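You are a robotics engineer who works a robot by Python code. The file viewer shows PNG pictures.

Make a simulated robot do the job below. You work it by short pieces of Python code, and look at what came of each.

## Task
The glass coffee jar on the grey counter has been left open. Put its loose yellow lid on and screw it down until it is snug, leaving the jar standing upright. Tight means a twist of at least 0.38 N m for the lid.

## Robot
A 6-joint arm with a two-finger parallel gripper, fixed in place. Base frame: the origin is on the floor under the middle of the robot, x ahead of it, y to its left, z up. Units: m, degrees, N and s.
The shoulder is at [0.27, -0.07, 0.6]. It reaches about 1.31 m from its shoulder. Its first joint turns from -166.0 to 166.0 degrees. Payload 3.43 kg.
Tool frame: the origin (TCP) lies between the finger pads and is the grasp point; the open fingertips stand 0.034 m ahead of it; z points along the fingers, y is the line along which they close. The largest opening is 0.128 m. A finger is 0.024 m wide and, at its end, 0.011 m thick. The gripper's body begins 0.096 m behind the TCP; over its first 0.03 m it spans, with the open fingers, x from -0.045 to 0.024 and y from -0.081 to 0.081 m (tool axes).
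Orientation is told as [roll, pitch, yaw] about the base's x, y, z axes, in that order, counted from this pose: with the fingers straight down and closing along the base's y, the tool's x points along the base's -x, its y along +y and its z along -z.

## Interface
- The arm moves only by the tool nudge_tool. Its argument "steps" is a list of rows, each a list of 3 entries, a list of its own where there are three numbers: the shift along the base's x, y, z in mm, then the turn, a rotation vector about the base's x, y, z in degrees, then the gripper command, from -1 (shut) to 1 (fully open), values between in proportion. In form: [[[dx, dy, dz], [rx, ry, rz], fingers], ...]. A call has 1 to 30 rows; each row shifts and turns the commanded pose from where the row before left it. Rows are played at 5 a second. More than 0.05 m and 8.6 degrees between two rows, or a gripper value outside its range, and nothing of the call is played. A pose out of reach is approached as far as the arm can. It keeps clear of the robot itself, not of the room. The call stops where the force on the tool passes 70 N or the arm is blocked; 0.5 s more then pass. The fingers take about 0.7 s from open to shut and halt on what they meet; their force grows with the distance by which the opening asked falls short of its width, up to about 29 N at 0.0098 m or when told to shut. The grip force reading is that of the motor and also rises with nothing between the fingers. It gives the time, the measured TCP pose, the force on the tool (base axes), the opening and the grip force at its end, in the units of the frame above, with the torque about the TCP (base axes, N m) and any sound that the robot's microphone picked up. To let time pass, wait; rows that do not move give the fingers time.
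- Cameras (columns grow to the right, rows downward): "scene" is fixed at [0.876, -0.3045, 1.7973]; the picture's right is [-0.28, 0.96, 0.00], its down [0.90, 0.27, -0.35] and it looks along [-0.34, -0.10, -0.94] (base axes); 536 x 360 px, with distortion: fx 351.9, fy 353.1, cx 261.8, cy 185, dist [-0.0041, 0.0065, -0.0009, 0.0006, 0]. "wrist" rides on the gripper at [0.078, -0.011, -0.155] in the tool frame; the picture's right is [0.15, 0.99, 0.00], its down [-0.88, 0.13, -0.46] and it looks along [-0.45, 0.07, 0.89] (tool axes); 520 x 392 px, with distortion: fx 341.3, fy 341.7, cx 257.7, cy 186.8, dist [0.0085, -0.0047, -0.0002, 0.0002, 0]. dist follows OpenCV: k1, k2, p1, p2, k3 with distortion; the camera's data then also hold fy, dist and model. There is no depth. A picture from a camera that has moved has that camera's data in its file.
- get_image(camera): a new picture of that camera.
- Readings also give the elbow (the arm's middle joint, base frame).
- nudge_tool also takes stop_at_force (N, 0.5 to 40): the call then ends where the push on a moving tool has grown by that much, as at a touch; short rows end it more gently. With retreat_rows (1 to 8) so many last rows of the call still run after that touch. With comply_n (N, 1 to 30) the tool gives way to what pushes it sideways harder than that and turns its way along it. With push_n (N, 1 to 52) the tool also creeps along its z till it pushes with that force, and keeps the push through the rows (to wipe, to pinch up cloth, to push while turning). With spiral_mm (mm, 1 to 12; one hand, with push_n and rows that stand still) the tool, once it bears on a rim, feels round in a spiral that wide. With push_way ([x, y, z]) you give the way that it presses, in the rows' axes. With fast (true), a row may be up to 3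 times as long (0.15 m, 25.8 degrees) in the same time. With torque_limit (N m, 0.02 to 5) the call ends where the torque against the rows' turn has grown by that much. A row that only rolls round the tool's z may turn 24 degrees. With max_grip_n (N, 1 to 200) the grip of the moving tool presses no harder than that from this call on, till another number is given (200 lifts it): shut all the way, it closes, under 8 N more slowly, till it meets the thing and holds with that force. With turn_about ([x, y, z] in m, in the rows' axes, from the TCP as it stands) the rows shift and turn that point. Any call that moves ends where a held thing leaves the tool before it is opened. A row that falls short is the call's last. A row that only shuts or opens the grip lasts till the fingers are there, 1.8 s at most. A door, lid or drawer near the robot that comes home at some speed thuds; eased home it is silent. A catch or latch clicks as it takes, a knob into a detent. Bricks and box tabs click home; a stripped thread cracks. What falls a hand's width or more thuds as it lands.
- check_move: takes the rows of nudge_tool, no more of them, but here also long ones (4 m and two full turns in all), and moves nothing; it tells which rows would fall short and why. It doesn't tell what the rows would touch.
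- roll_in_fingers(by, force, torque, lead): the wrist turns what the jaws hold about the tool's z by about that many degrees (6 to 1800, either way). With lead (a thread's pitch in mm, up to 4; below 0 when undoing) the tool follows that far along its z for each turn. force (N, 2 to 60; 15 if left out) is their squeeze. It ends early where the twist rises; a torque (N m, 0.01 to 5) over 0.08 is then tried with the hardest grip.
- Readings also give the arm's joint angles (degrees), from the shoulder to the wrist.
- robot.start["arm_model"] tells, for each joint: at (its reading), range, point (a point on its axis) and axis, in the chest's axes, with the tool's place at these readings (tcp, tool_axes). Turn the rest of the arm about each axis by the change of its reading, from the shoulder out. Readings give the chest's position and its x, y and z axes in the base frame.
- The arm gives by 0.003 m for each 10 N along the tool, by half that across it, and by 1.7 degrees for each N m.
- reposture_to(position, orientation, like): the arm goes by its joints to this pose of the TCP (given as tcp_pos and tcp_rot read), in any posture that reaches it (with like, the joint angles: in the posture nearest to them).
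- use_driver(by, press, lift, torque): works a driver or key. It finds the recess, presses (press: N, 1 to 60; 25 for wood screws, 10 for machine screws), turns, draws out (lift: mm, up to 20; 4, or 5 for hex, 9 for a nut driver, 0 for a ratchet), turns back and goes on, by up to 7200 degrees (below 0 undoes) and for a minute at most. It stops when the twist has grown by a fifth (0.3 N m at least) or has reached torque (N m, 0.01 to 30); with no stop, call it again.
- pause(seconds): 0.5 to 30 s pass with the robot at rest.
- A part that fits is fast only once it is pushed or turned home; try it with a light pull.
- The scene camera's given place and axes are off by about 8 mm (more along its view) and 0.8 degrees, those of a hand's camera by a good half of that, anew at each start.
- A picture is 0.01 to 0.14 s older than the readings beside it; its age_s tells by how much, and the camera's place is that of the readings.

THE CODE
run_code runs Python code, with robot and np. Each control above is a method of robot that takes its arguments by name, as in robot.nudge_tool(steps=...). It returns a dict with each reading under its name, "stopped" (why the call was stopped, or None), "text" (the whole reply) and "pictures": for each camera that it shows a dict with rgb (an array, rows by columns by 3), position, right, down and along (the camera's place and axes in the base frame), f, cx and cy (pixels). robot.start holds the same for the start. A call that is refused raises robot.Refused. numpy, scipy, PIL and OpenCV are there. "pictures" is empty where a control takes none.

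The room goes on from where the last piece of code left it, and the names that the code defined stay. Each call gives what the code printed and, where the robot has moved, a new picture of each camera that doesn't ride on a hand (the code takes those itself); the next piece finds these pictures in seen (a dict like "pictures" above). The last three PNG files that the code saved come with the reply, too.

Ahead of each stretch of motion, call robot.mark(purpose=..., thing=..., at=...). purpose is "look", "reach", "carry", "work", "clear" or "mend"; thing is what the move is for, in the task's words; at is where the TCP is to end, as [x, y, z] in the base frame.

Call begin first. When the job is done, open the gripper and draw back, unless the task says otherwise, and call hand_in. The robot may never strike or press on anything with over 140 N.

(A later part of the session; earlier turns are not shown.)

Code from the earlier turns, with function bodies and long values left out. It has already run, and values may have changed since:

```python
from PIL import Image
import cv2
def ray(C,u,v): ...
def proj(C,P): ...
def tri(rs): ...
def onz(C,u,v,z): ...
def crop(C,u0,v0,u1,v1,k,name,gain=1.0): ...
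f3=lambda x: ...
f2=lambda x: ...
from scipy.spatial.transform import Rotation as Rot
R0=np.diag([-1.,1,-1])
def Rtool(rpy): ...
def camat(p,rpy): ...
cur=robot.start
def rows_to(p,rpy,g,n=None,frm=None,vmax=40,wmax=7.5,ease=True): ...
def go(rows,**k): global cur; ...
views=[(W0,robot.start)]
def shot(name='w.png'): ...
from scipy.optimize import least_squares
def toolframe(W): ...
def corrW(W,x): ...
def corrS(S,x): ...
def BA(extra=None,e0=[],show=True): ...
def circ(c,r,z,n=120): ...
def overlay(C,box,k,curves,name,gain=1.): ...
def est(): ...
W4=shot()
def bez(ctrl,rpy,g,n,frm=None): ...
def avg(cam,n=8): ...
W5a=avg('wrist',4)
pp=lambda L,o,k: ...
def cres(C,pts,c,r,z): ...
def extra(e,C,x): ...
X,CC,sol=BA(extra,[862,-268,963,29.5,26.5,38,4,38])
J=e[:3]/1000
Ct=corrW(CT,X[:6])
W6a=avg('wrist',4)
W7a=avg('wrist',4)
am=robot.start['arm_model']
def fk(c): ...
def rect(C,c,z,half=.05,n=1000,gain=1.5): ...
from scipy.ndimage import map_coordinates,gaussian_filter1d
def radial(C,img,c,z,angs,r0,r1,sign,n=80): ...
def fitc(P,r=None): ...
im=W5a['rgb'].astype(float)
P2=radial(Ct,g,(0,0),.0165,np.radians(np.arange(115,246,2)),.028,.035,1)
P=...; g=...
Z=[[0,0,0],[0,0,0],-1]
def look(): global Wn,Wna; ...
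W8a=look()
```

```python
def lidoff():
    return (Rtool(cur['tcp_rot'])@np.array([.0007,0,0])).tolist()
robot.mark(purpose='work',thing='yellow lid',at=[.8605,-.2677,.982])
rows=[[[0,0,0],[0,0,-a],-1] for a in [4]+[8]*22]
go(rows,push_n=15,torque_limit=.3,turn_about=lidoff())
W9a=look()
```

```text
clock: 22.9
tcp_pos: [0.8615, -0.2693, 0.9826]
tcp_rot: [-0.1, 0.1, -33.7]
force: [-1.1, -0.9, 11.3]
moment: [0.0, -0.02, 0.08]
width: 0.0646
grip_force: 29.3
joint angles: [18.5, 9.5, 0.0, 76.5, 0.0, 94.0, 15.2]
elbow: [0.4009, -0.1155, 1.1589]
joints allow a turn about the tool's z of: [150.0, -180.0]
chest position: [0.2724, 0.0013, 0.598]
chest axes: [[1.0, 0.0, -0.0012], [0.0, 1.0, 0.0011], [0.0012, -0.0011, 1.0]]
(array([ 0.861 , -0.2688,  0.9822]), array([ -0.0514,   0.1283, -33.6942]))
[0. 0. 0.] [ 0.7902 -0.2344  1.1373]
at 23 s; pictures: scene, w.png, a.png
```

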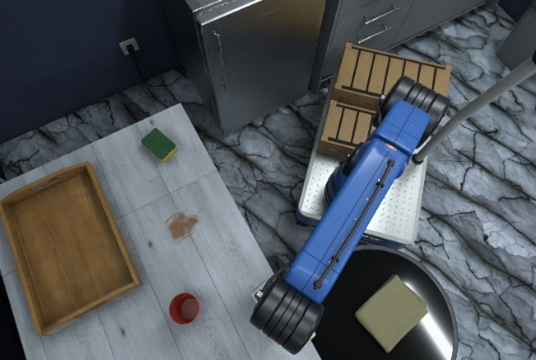

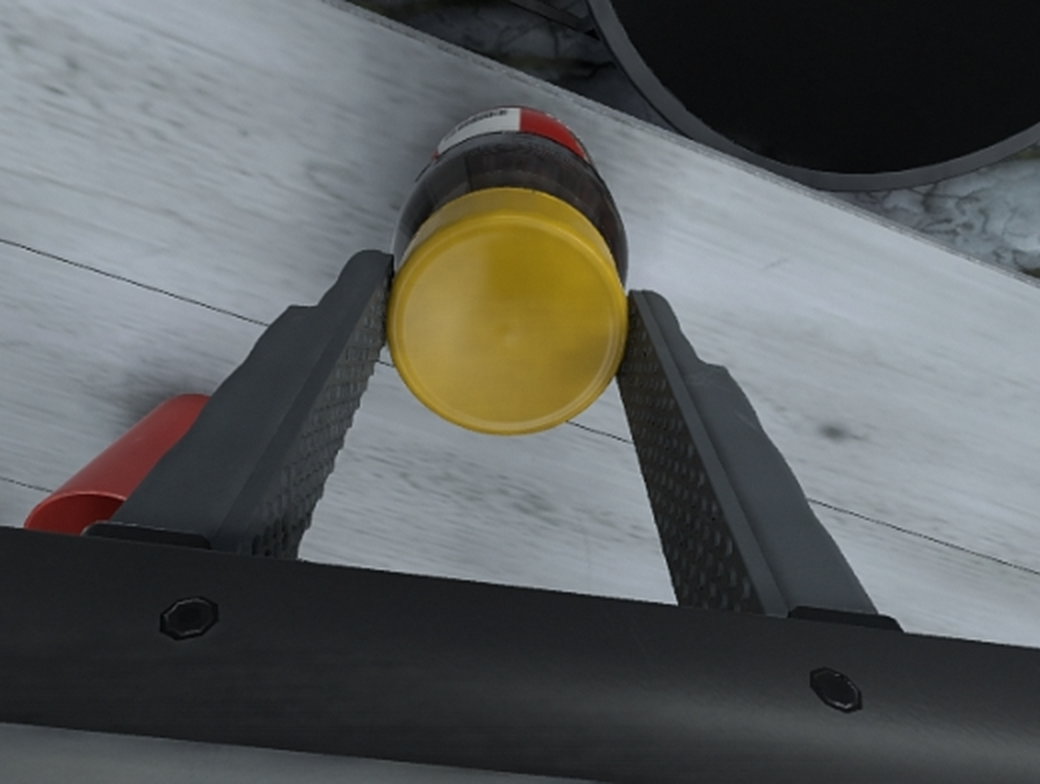

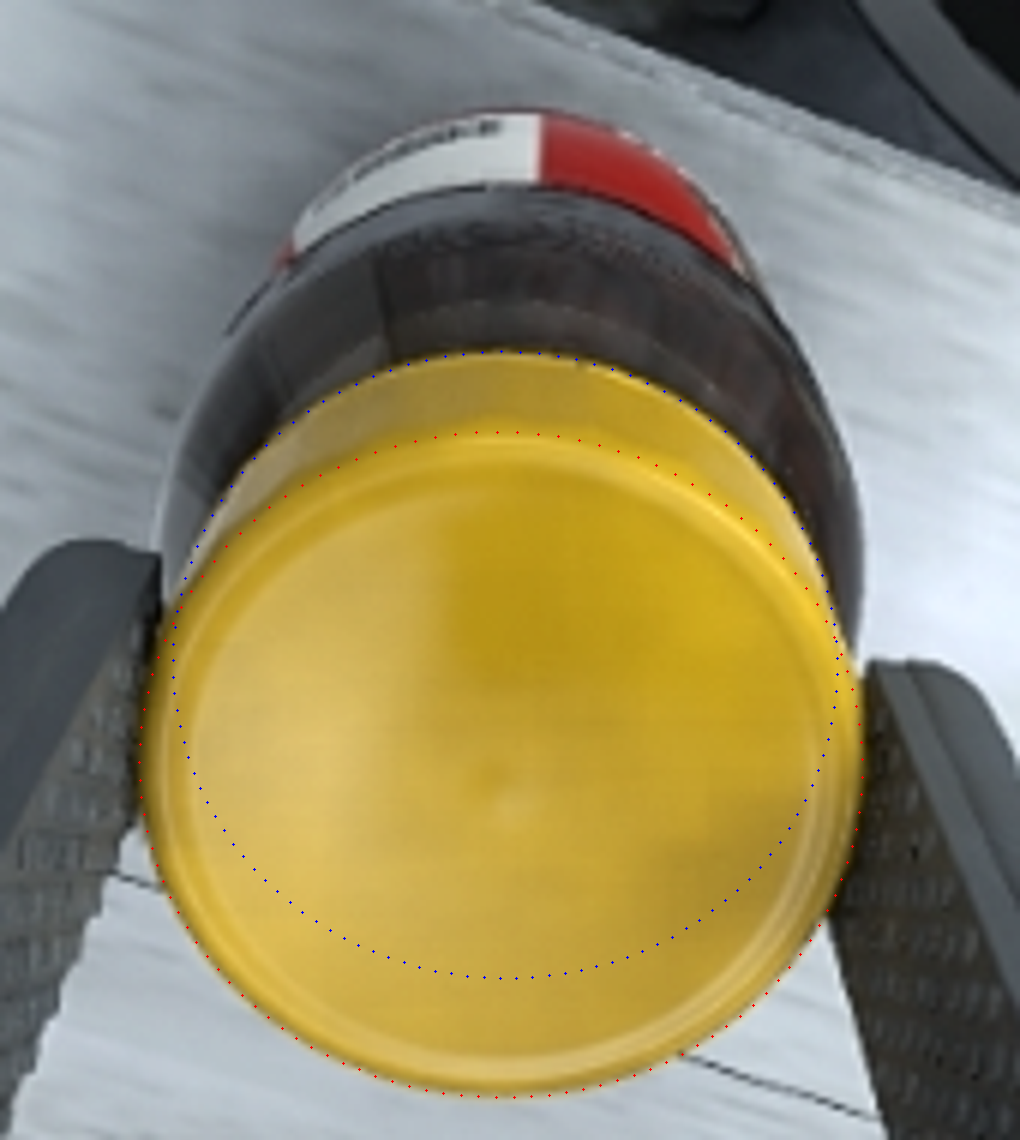

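```python
robot.mark(purpose='work',thing='yellow lid',at=[.8605,-.2677,.980])
rows=[[[0,0,0],[0,0,-a],-1] for a in [3]+[7]*21]
go(rows,push_n=28,torque_limit=.3,turn_about=lidoff())
W10a=look()
```

```text
clock: 29.7
tcp_pos: [0.8609, -0.2681, 0.9809]
tcp_rot: [0.0, 0.1, 176.8]
force: [-1.5, -0.3, 26.0]
moment: [0.13, -0.14, 0.29]
width: 0.0646
grip_force: 29.1
joint angles: [18.5, 9.2, 0.0, 77.1, 0.0, 93.4, 164.8]
elbow: [0.3988, -0.1128, 1.1582]
joints allow a turn about the tool's z of: [0.0, -330.0]
chest position: [0.2707, -0.0007, 0.5985]
chest axes: [[1.0, 0.0, -0.0007], [0.0, 1.0, 0.0007], [0.0007, -0.0007, 1.0]]
(array([ 0.8599, -0.2673,  0.9815]), array([  0.0396,   0.1479, 176.7523]))
[0. 0. 0.] [ 0.9366 -0.26    1.1376]
at 30 s; pictures: scene, w.png, a.png
```

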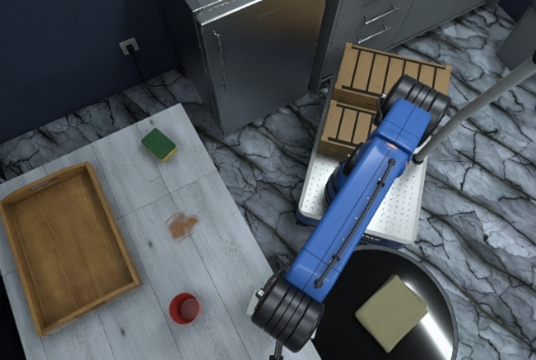

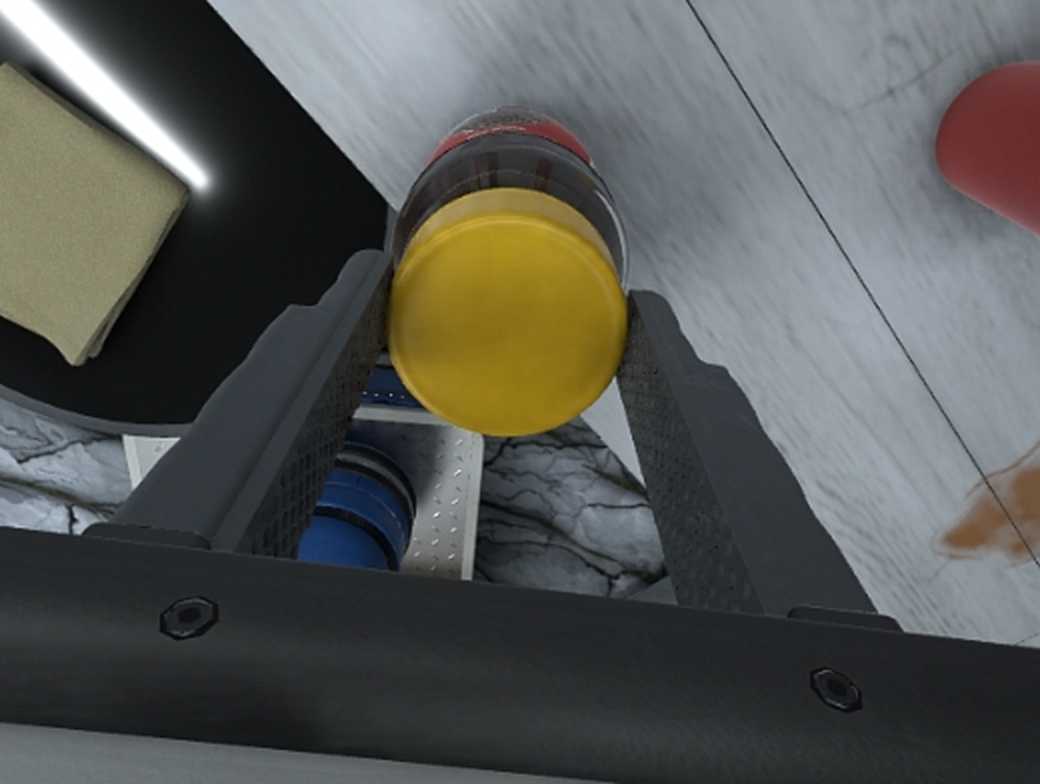

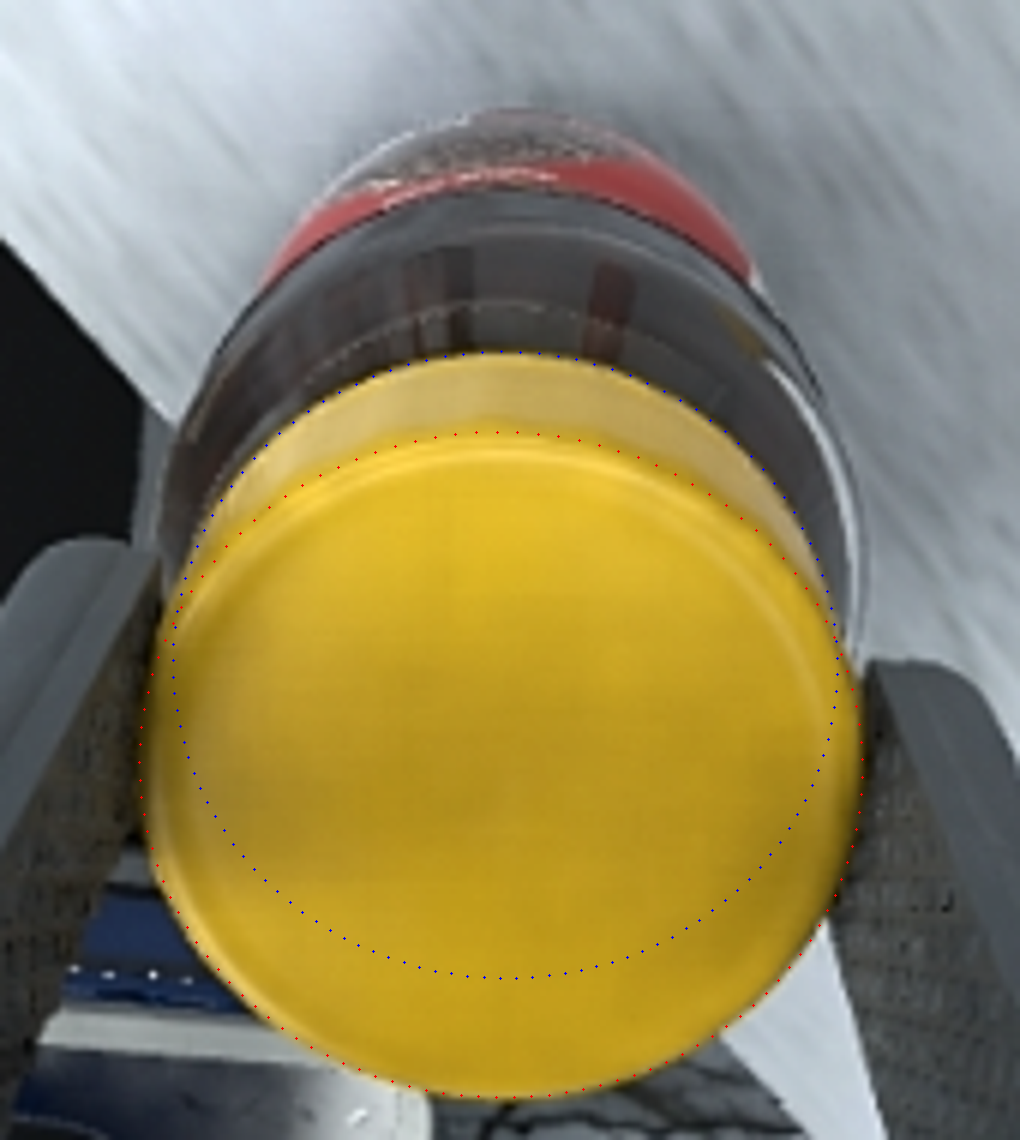

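```python
def unwrap(Wx,rel=False,r=.0385,zs=np.linspace(.885,.80,110)):
    C=corrW(Wx,X[:6]);R,p=toolframe(Wx);c=p+R@[.0007,0,.03]
    caz=np.degrees(np.arctan2(R[1,0],R[0,0]))
    az=np.arange(220,-120,-.25) if not rel else caz+np.arange(50,-50,-.1)
    A,Zs=np.meshgrid(np.radians(az),zs)
    P=np.stack([c[0]+r*np.cos(A),c[1]+r*np.sin(A),Zs],-1).reshape(-1,3)
    q=proj(C,P).reshape(*A.shape,2).astype(np.float32)
    im=cv2.remap(Wx['rgb'],q[...,0],q[...,1],cv2.INTER_CUBIC)
    im[:,np.abs((az-caz+180)%360-180)>62]=0
    return im
def strip(Ws,name='a.png'):
    im=np.vstack([np.zeros((24,1360,3),np.uint8)]+[unwrap(w) for w in Ws]);im=np.clip(im*1.4,0,255).astype(np.uint8)
    for a in range(200,-120,-20):
        x=int((220-a)*4);cv2.putText(im,str(a),(x-12,14),0,.45,(255,255,255),1);cv2.line(im,(x,17),(x,24),(255,255,0),1)
    Image.fromarray(im).save(name)
strip([W6a,W8a,W9a,W10a])
for Wx in (W5a,W8a,W9a,W10a):
    im=Wx['rgb'].astype(float);g=im[...,2]-im[...,0]
    P2=radial(Ct,g,(0,0),.0165,np.radians(np.arange(125,236,2)),.028,.035,1);print('lid top far',fitc(P2,31.5))
print(robot.check_move(steps=[[[0,0,0],[0,0,80],-1]])['text'])
```

```text
lid top far (array([ 0.27, -0.13, 30.  ]), np.float64(0.1))
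lid top far (array([ 0.29, -0.23, 30.  ]), np.float64(0.07))
lid top far (array([ 0.15,  0.03, 30.  ]), np.float64(0.06))
lid top far (array([-0.22, -0.15, 30.  ]), np.float64(0.1))
every row is in reach
at 30 s; pictures: scene, a.png
```

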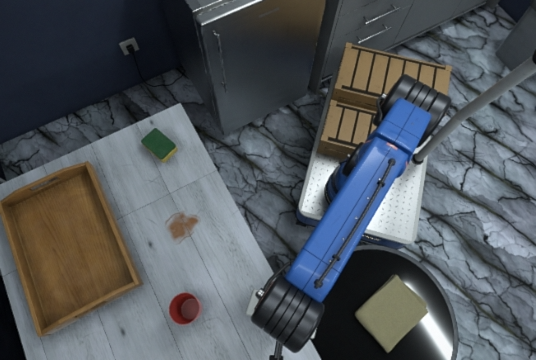

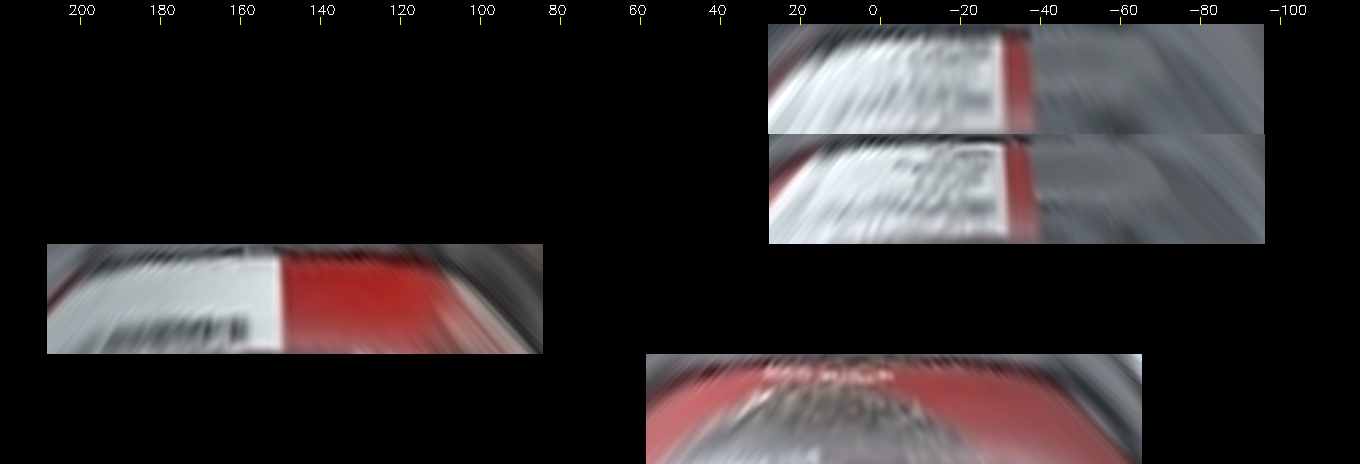

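```python
robot.mark(purpose='work',thing='yellow lid',at=[.8605,-.2677,.981])
go([[[0,0,3.6],[0,0,.2],-1],[[0,0,3.6],[0,0,.3],-1]])
if cur['force'][2]<8:
    go([[[0,0,0],[0,0,a],-1] for a in [4]+[8]*10+[3]],turn_about=lidoff())
W11a=look()
strip([W8a,W9a,W10a,W11a],'b.png')
```

```text
clock: 30.3
tcp_pos: [0.8611, -0.2682, 0.9809]
tcp_rot: [-0.1, 0.2, 176.5]
force: [0.1, 2.2, 10.0]
moment: [0.09, -0.19, 0.12]
width: 0.0646
grip_force: 29.0
joint angles: [18.5, 9.2, 0.0, 77.0, 0.1, 93.6, 165.0]
elbow: [0.3988, -0.1128, 1.1582]
joints allow a turn about the tool's z of: [0.0, -330.0]
chest position: [0.271, -0.0008, 0.5983]
chest axes: [[1.0, 0.0, -0.0013], [0.0, 1.0, 0.0009], [0.0013, -0.0009, 1.0]]
(array([ 0.8602, -0.2674,  0.9816]), array([ -0.0775,   0.1259, 176.468 ]))
[0. 0. 0.] [ 0.9374 -0.2608  1.1377]
at 30 s; pictures: scene, w.png, a.png, b.png
```

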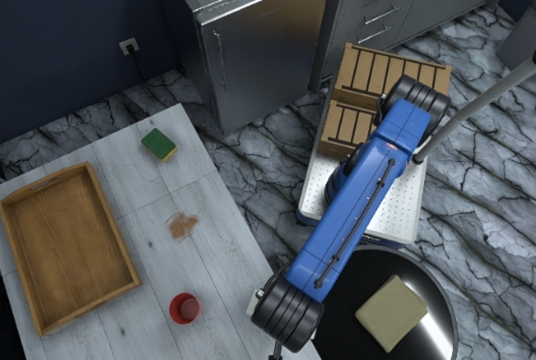

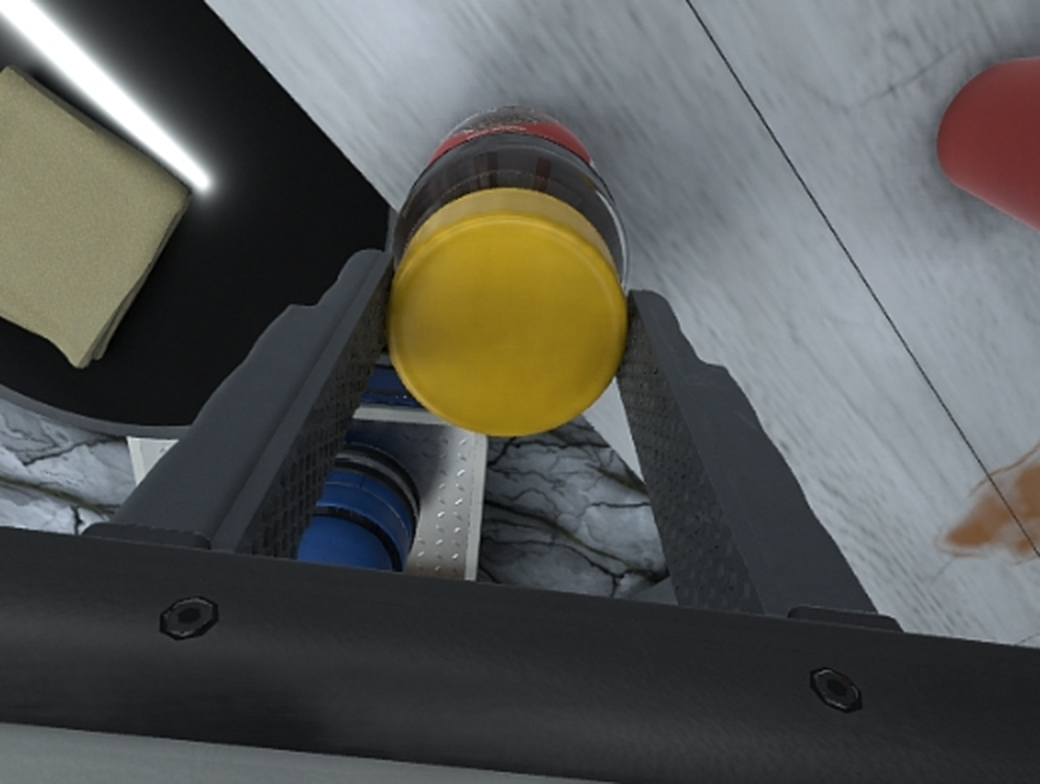

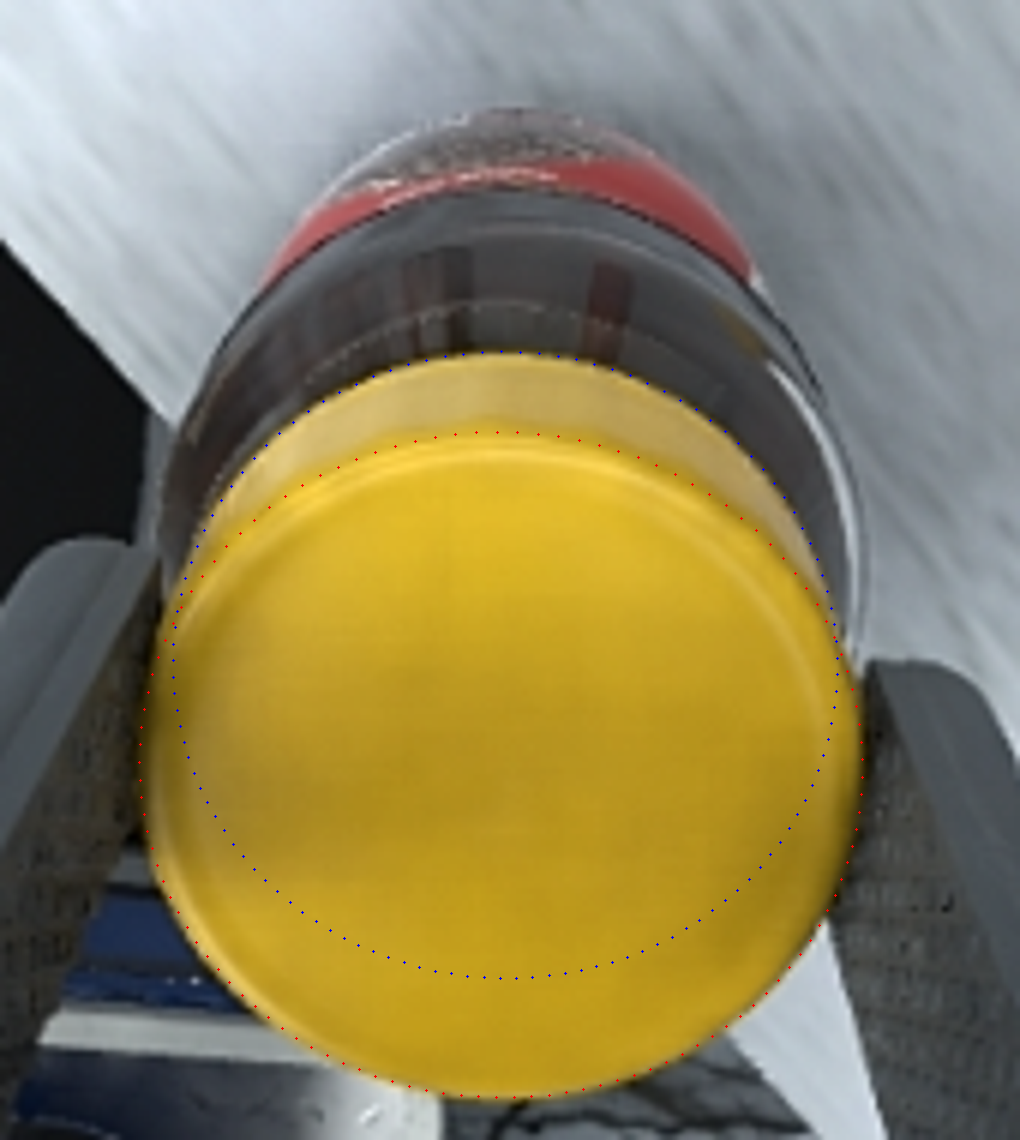

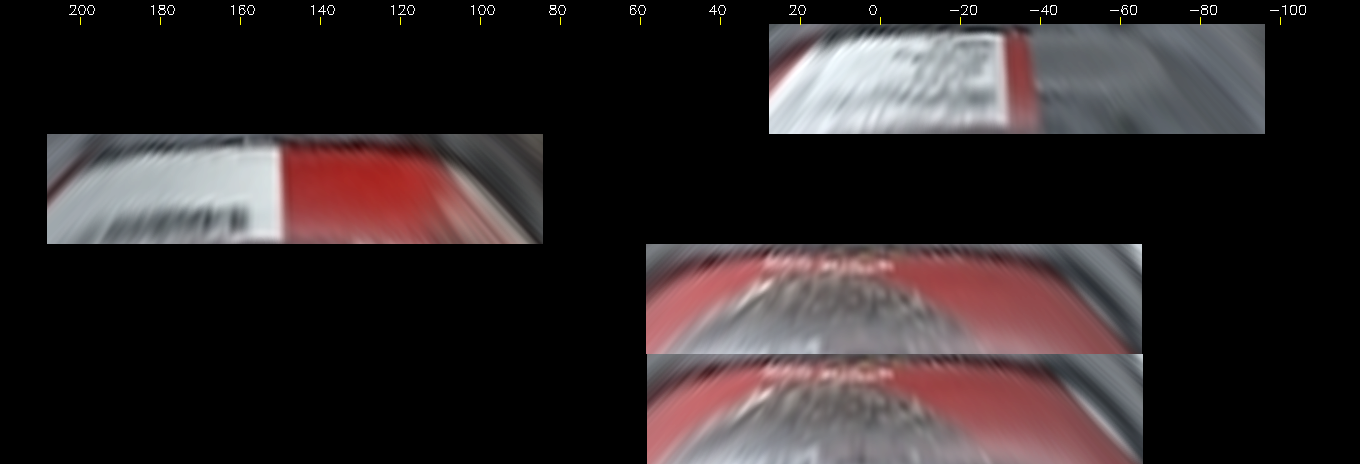

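```python
robot.mark(purpose='work',thing='yellow lid',at=[.8605,-.2677,.981])
go([[[0,0,3.3],[0,0,.3],-1]]+[[[0,0,0],[0,0,a],-1] for a in [4]+[8]*10+[4]],turn_about=lidoff())
W12a=look()
strip([W8a,W9a,W10a,W12a],'b.png')
```

```text
clock: 33.3
tcp_pos: [0.8608, -0.2691, 0.9799]
tcp_rot: [0.0, 0.0, -95.0]
force: [0.2, -1.0, 5.7]
moment: [0.15, 0.09, -0.02]
width: 0.0646
grip_force: 29.2
joint angles: [18.5, 9.3, 0.0, 76.9, 0.1, 93.6, 76.5]
elbow: [0.3998, -0.1145, 1.1574]
joints allow a turn about the tool's z of: [90.0, -240.0]
chest position: [0.2711, -0.001, 0.5982]
chest axes: [[1.0, 0.0, -0.0015], [0.0, 1.0, 0.0011], [0.0015, -0.0011, 1.0]]
(array([ 0.8604, -0.2689,  0.9808]), array([  0.1092,   0.0198, -95.0285]))
[0. 0. 0.] [ 0.8555 -0.1905  1.1371]
at 33 s; pictures: scene, w.png, a.png, b.png
```

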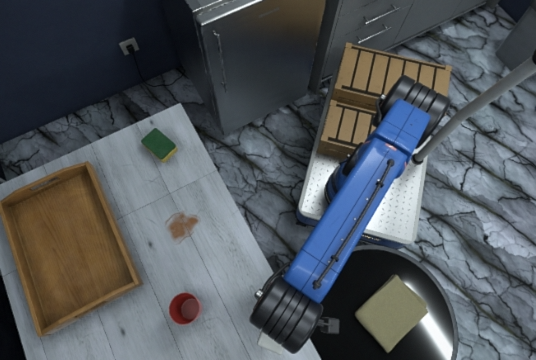

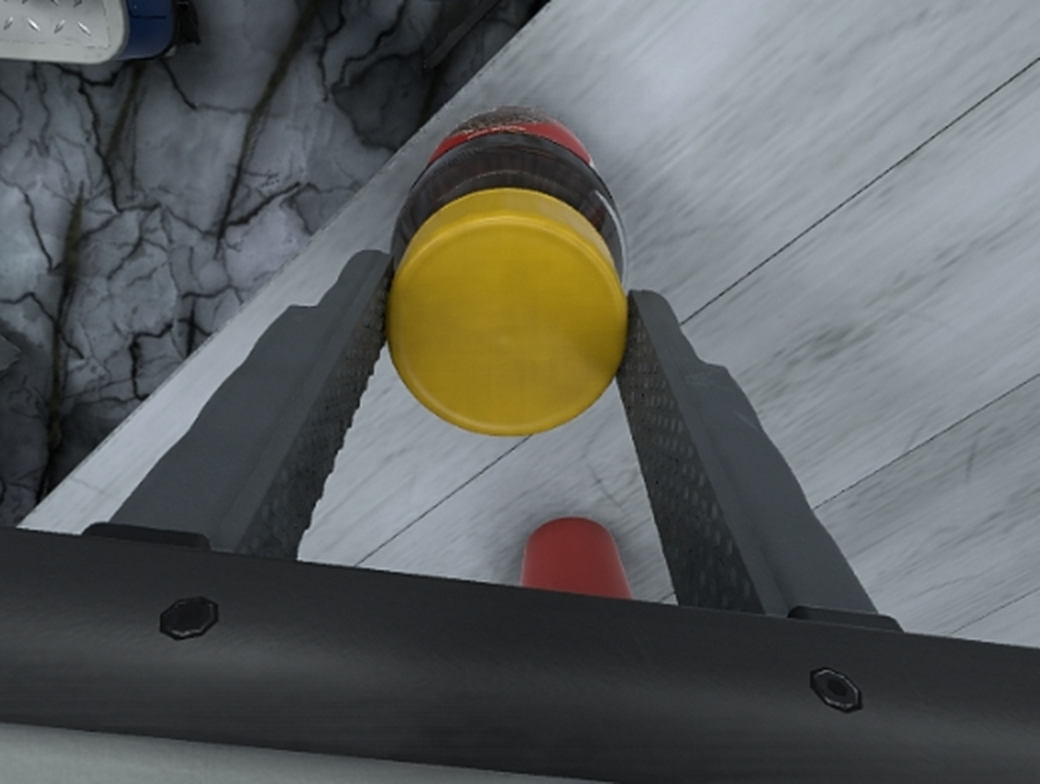

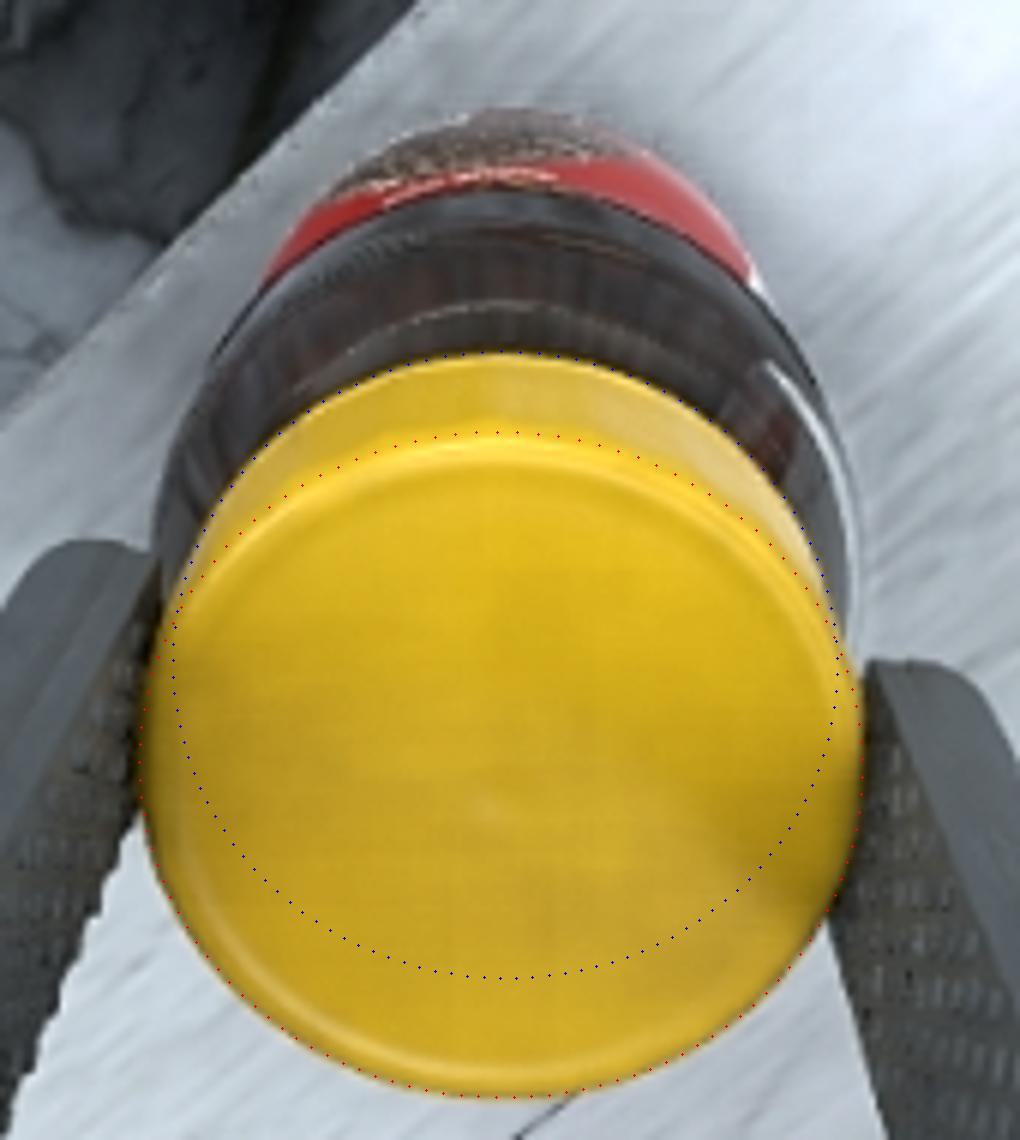

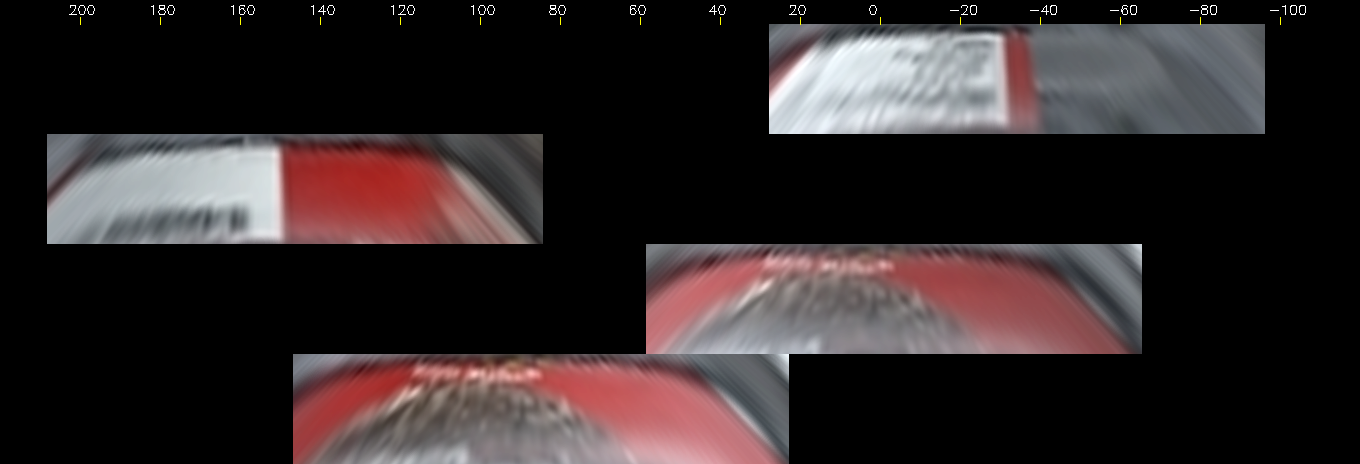

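```python
robot.mark(purpose='work',thing='yellow lid',at=[.8605,-.2685,.980])
go([Z]*3+[[[0,0,0],[0,0,-3],-1]]*10,push_n=47,torque_limit=.53,turn_about=lidoff())
W13a=look()
strip([W8a,W9a,W12a,W13a],'b.png')
def unrel(Wx):
    az=np.radians(np.arange(-55,45,.1));A,Zs=np.meshgrid(az,np.linspace(.098,.16,60))
    P=np.stack([.0007+.0385*np.cos(A),.0385*np.sin(A),Zs],-1).reshape(-1,3);q=proj(Ct,P).reshape(*A.shape,2).astype(np.float32)
    return cv2.remap(Wx['rgb'],q[...,0],q[...,1],cv2.INTER_CUBIC)
def relturn(Wa,Wb):
    a,b=[unrel(w).astype(np.float32) for w in(Wa,Wb)]
    f=lambda x:(lambda g:g-cv2.GaussianBlur(g,(0,0),sigmaX=60,sigmaY=8))(x[...,1])
    m=cv2.matchTemplate(f(b),f(a)[5:45,200:620],cv2.TM_CCOEFF_NORMED);_,v,_,l=cv2.minMaxLoc(m)
    return (200-l[0])*.1,l[1]-5,v
print(relturn(W10a,W12a),relturn(W12a,W13a))
def slip(Wx):
    im=Wx['rgb'].astype(float);g=im[...,2]-im[...,0]
    P2=radial(Ct,g,(0,0),.0165,np.radians(np.arange(125,236,2)),.028,.040,1,120);print('lid top far',fitc(P2,31.5))
slip(W12a);slip(W13a)
```

```text
clock: 37.8
tcp_pos: [0.8597, -0.268, 0.9677]
tcp_rot: [0.3, 0.1, -123.9]
force: [-3.0, 0.6, 42.4]
moment: [-0.07, 0.24, 0.43]
width: 0.0644
grip_force: 28.4
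joint angles: [18.5, 9.0, 0.0, 78.9, 0.0, 91.8, 105.3]
elbow: [0.3985, -0.1127, 1.1589]
joints allow a turn about the tool's z of: [60.0, -280.0]
chest position: [0.2704, -0.0006, 0.5987]
chest axes: [[1.0, 0.0, -0.0002], [0.0, 1.0, 0.0005], [0.0002, -0.0005, 1.0]]
(array([ 0.8595, -0.2679,  0.9683]), array([   0.3258,    0.0926, -123.861 ]))
[0. 0. 0.] [ 0.8927 -0.1969  1.1242]
(0.1, 0, 0.9390980005264282) (-1.9000000000000001, 3, 0.20822690427303314)
lid top far (array([-0.14,  0.03, 30.  ]), np.float64(0.06))
lid top far (array([-9.07,  0.09, 30.  ]), np.float64(0.94))
at 38 s; pictures: scene, w.png, a.png, b.png
```

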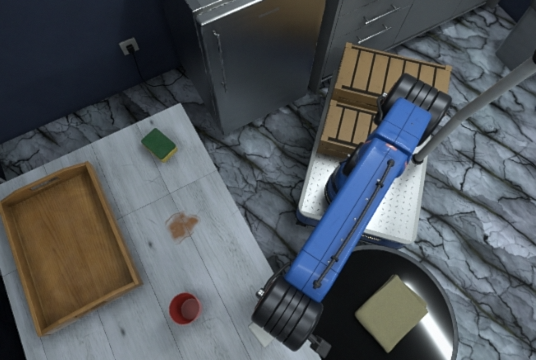

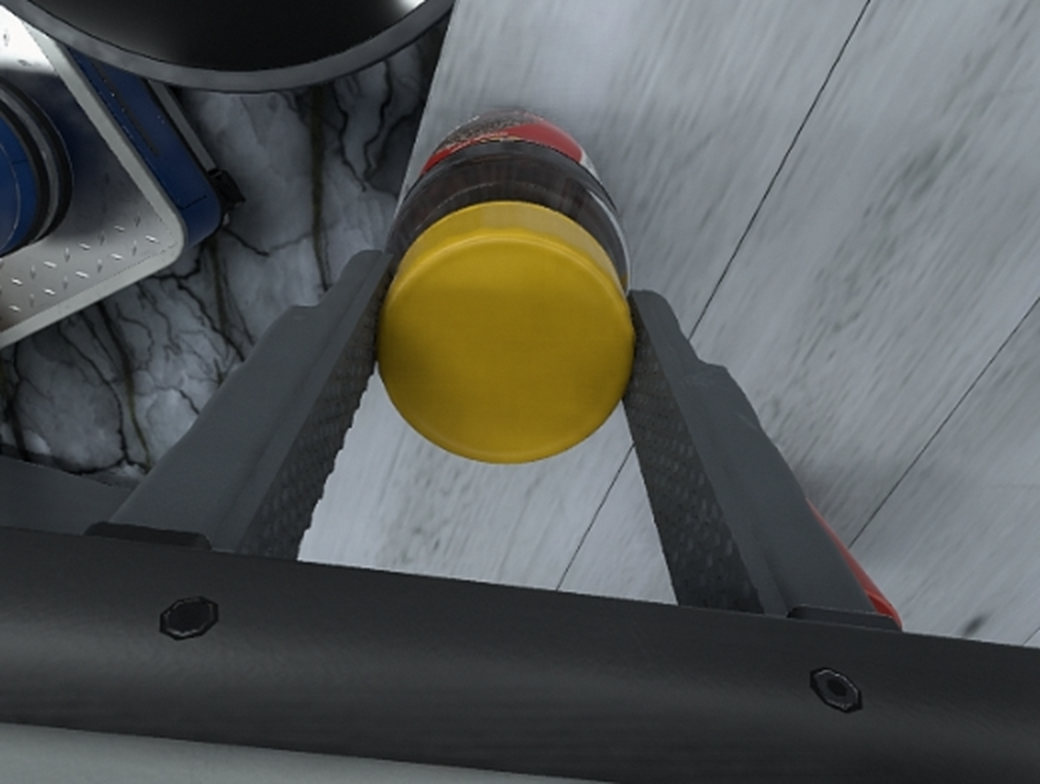

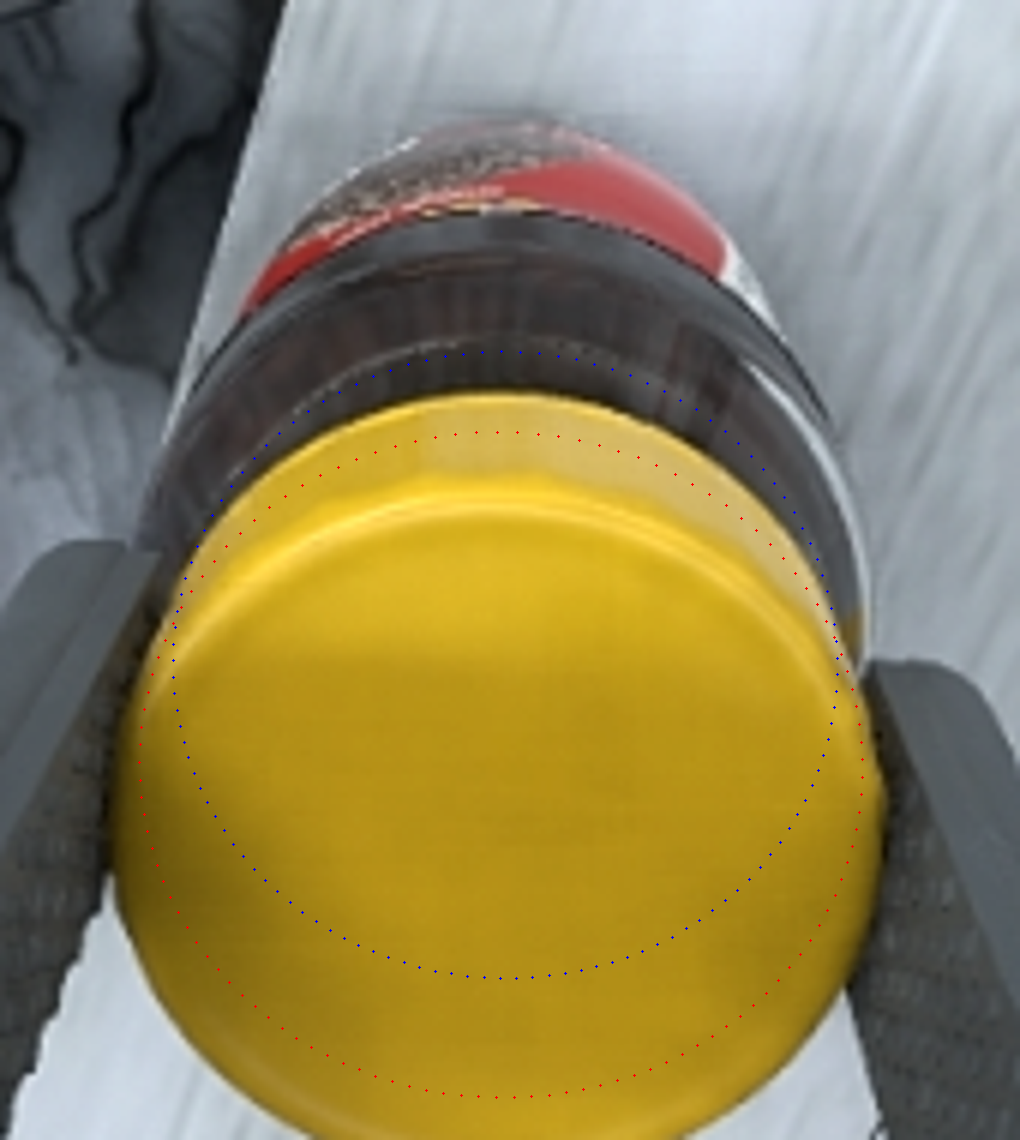

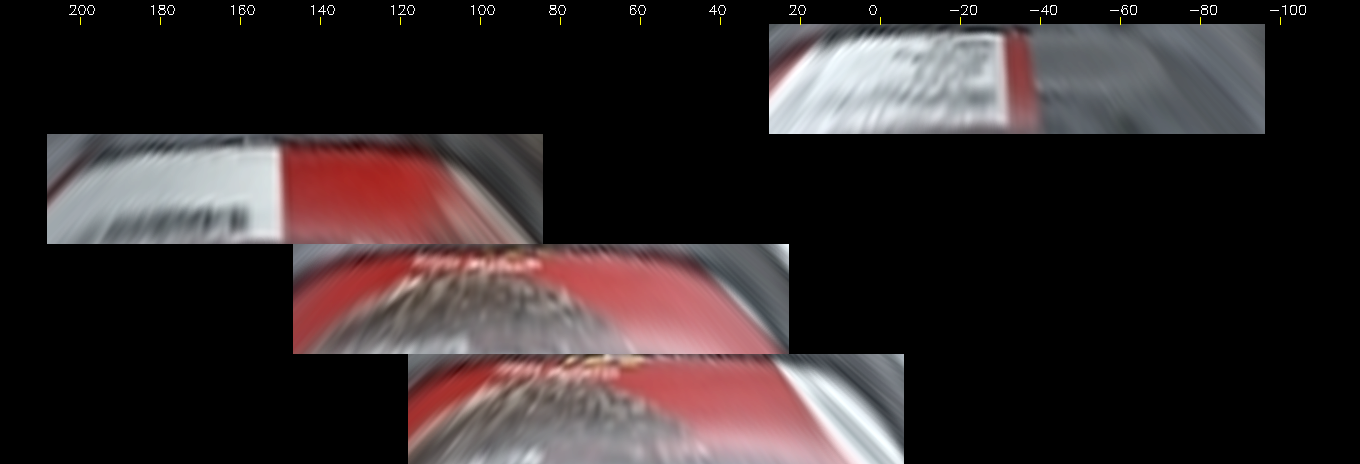

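```python
ring5=pp([(480,55),(600,32),(750,55),(880,125),(980,225),(1050,335)],(30,110),10)
ring13=pp([(230,475),(300,405),(400,355),(500,340),(600,352)],(170,35),6)
ring12=pp([(330,360),(420,312),(510,299),(600,315)],(170,35),6)
ring6=pp([(330,340),(420,295),(530,278),(640,298),(740,355)],(190,35),8)
def cen(Wx):
    R,p=toolframe(Wx);return (p+R@[.0007,0,.03])[:2]*1000
for z in range(920,945,3):
    print(z,[cres(corrW(w,X[:6]),r_,c,0,z).mean().round(1) for w,r_,c in((W5a,ring5,J[:2]*1000),(W6a,ring6,J[:2]*1000),(W12a,ring12,cen(W12a)),(W13a,ring13,cen(W13a)))])
C=corrW(W5a,X[:6])
overlay(C,(30,70,190,220),7,[(circ(J,.0325,.934),(255,0,0)),(circ(J,.039,.915),(0,255,0)),(circ(J,.03,.938),(0,255,255))],'b.png',1.2)
r=robot.pause(seconds=1.0);print(r['text']);cur=r
W14a=avg('wrist',4)
def top(Wx,z):
    im=Wx['rgb'].astype(float);g=im[...,2]-im[...,0]
    P2=radial(Ct,g,(0,0),z,np.radians(np.arange(125,236,2)),.028,.036,1,160);print('lid top far',fitc(P2,31.5))
top(W13a,.003);top(W14a,.003)
```

```text
920 [np.float64(30.9), np.float64(33.5), np.float64(33.0), np.float64(32.2)]
923 [np.float64(31.9), np.float64(33.8), np.float64(33.5), np.float64(32.7)]
926 [np.float64(33.0), np.float64(34.2), np.float64(34.0), np.float64(33.1)]
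929 [np.float64(34.1), np.float64(34.6), np.float64(34.5), np.float64(33.6)]
932 [np.float64(35.2), np.float64(35.0), np.float64(35.0), np.float64(34.1)]
935 [np.float64(36.3), np.float64(35.3), np.float64(35.5), np.float64(34.5)]
938 [np.float64(37.5), np.float64(35.7), np.float64(36.0), np.float64(35.0)]
941 [np.float64(38.7), np.float64(36.1), np.float64(36.5), np.float64(35.5)]
944 [np.float64(40.0), np.float64(36.5), np.float64(37.1), np.float64(36.1)]
clock: 38.8
tcp_pos: [0.8594, -0.2679, 0.9674]
tcp_rot: [0.6, 0.0, -124.6]
force: [0.8, -2.0, 44.1]
mean force: [0.92, -1.55, 43.85]
moment: [-0.04, 0.1, 0.3]
width: 0.0643
grip_force: 27.8
joint angles: [18.5, 8.8, 0.0, 79.2, -0.1, 91.3, 106.0]
elbow: [0.3949, -0.1117, 1.1605]
chest position: [0.2704, -0.0007, 0.5986]
chest axes: [[1.0, 0.0, -0.0002], [0.0, 1.0, 0.0006], [0.0002, -0.0006, 1.0]]
[0. 0. 0.] [ 0.8926 -0.1966  1.1238]
lid top far (array([-0.17, -0.15, 30.  ]), np.float64(0.05))
lid top far (array([-0.45, -0.11, 30.  ]), np.float64(0.06))
at 39 s; pictures: scene, b.png
```

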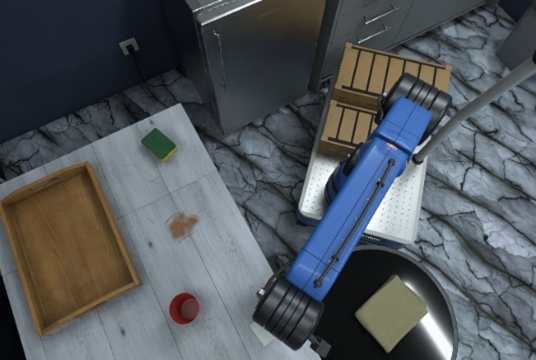

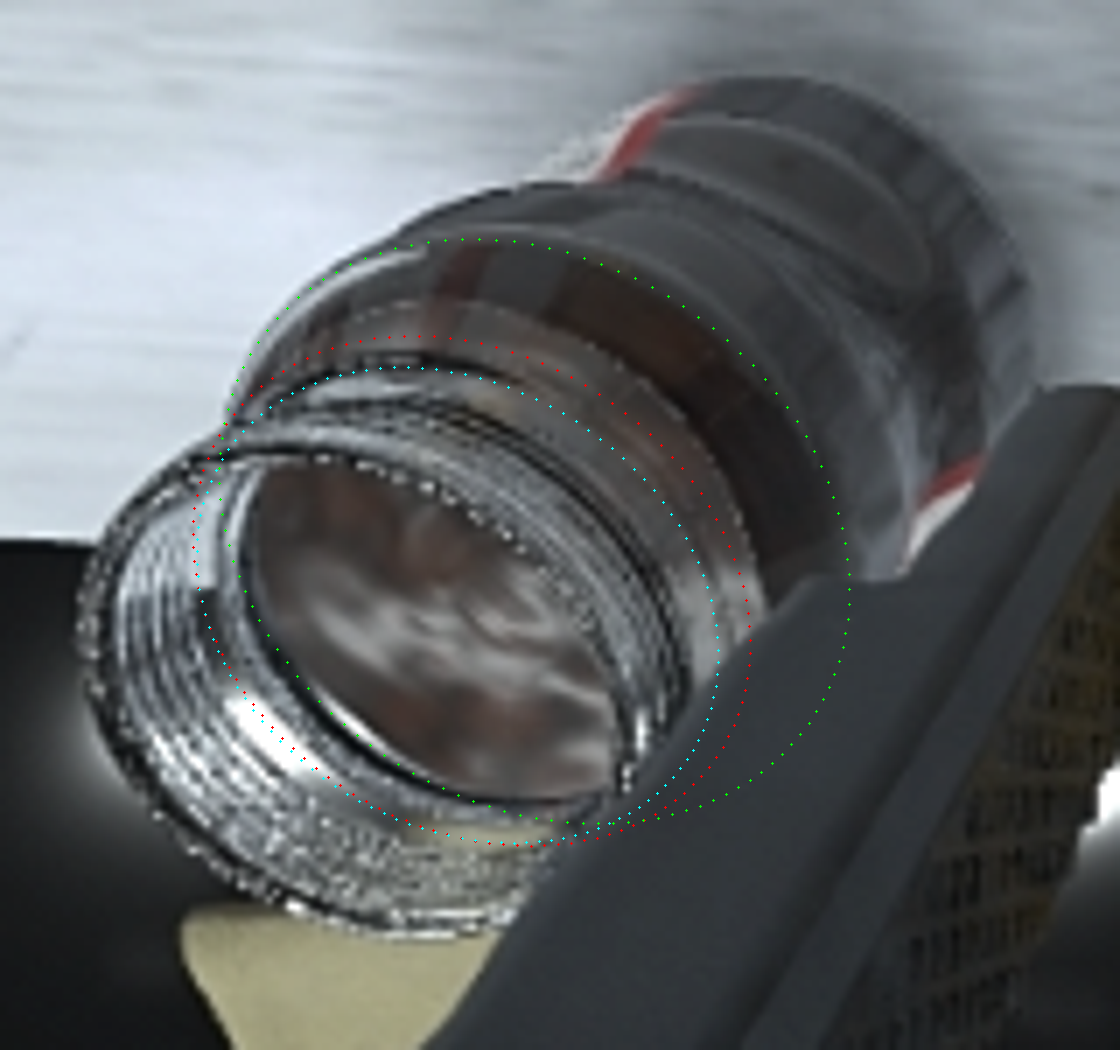

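```python
robot.mark(purpose='mend',thing='yellow lid',at=[.860,-.268,.985])
go([[[0,0,5.5],[0,0,.2],-1]]*3)
dz=max(0,cur['force'][2]-2)/2.6
if cur['force'][2]<16:
    go([[[0,0,dz],[0,0,0],-1],[[0,0,0],[0,0,0],.2]])
W15=shot();print(est())
```

```text
clock: 39.6
tcp_pos: [0.8595, -0.2677, 0.9686]
tcp_rot: [0.2, -0.1, -124.4]
force: [-2.5, -0.6, 4.1]
moment: [-0.03, 0.07, -0.03]
width: 0.0643
grip_force: 28.1
joint angles: [18.4, 9.1, 0.0, 78.7, -0.2, 92.0, 105.9]
elbow: [0.3998, -0.1121, 1.1573]
joints allow a turn about the tool's z of: [60.0, -270.0]
chest position: [0.271, -0.0009, 0.5982]
chest axes: [[1.0, 0.0, -0.0014], [0.0, 1.0, 0.0011], [0.0014, -0.0011, 1.0]]
clock: 40.5
tcp_pos: [0.8619, -0.2682, 0.9676]
tcp_rot: [0.0, -0.2, -124.8]
force: [0.2, -0.3, -0.2]
moment: [0.01, -0.04, 0.03]
width: 0.0763
grip_force: 0.1
joint angles: [18.4, 9.2, 0.0, 78.6, -0.2, 92.1, 106.4]
elbow: [0.4012, -0.1143, 1.1572]
joints allow a turn about the tool's z of: [60.0, -270.0]
chest position: [0.2712, -0.001, 0.5981]
chest axes: [[1.0, 0.0, -0.0017], [0.0, 1.0, 0.0012], [0.0017, -0.0012, 1.0]]
(array([ 0.8613, -0.2685,  0.9682]), array([   0.0781,   -0.1718, -124.826 ]))
at 41 s; pictures: scene, w.png
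```

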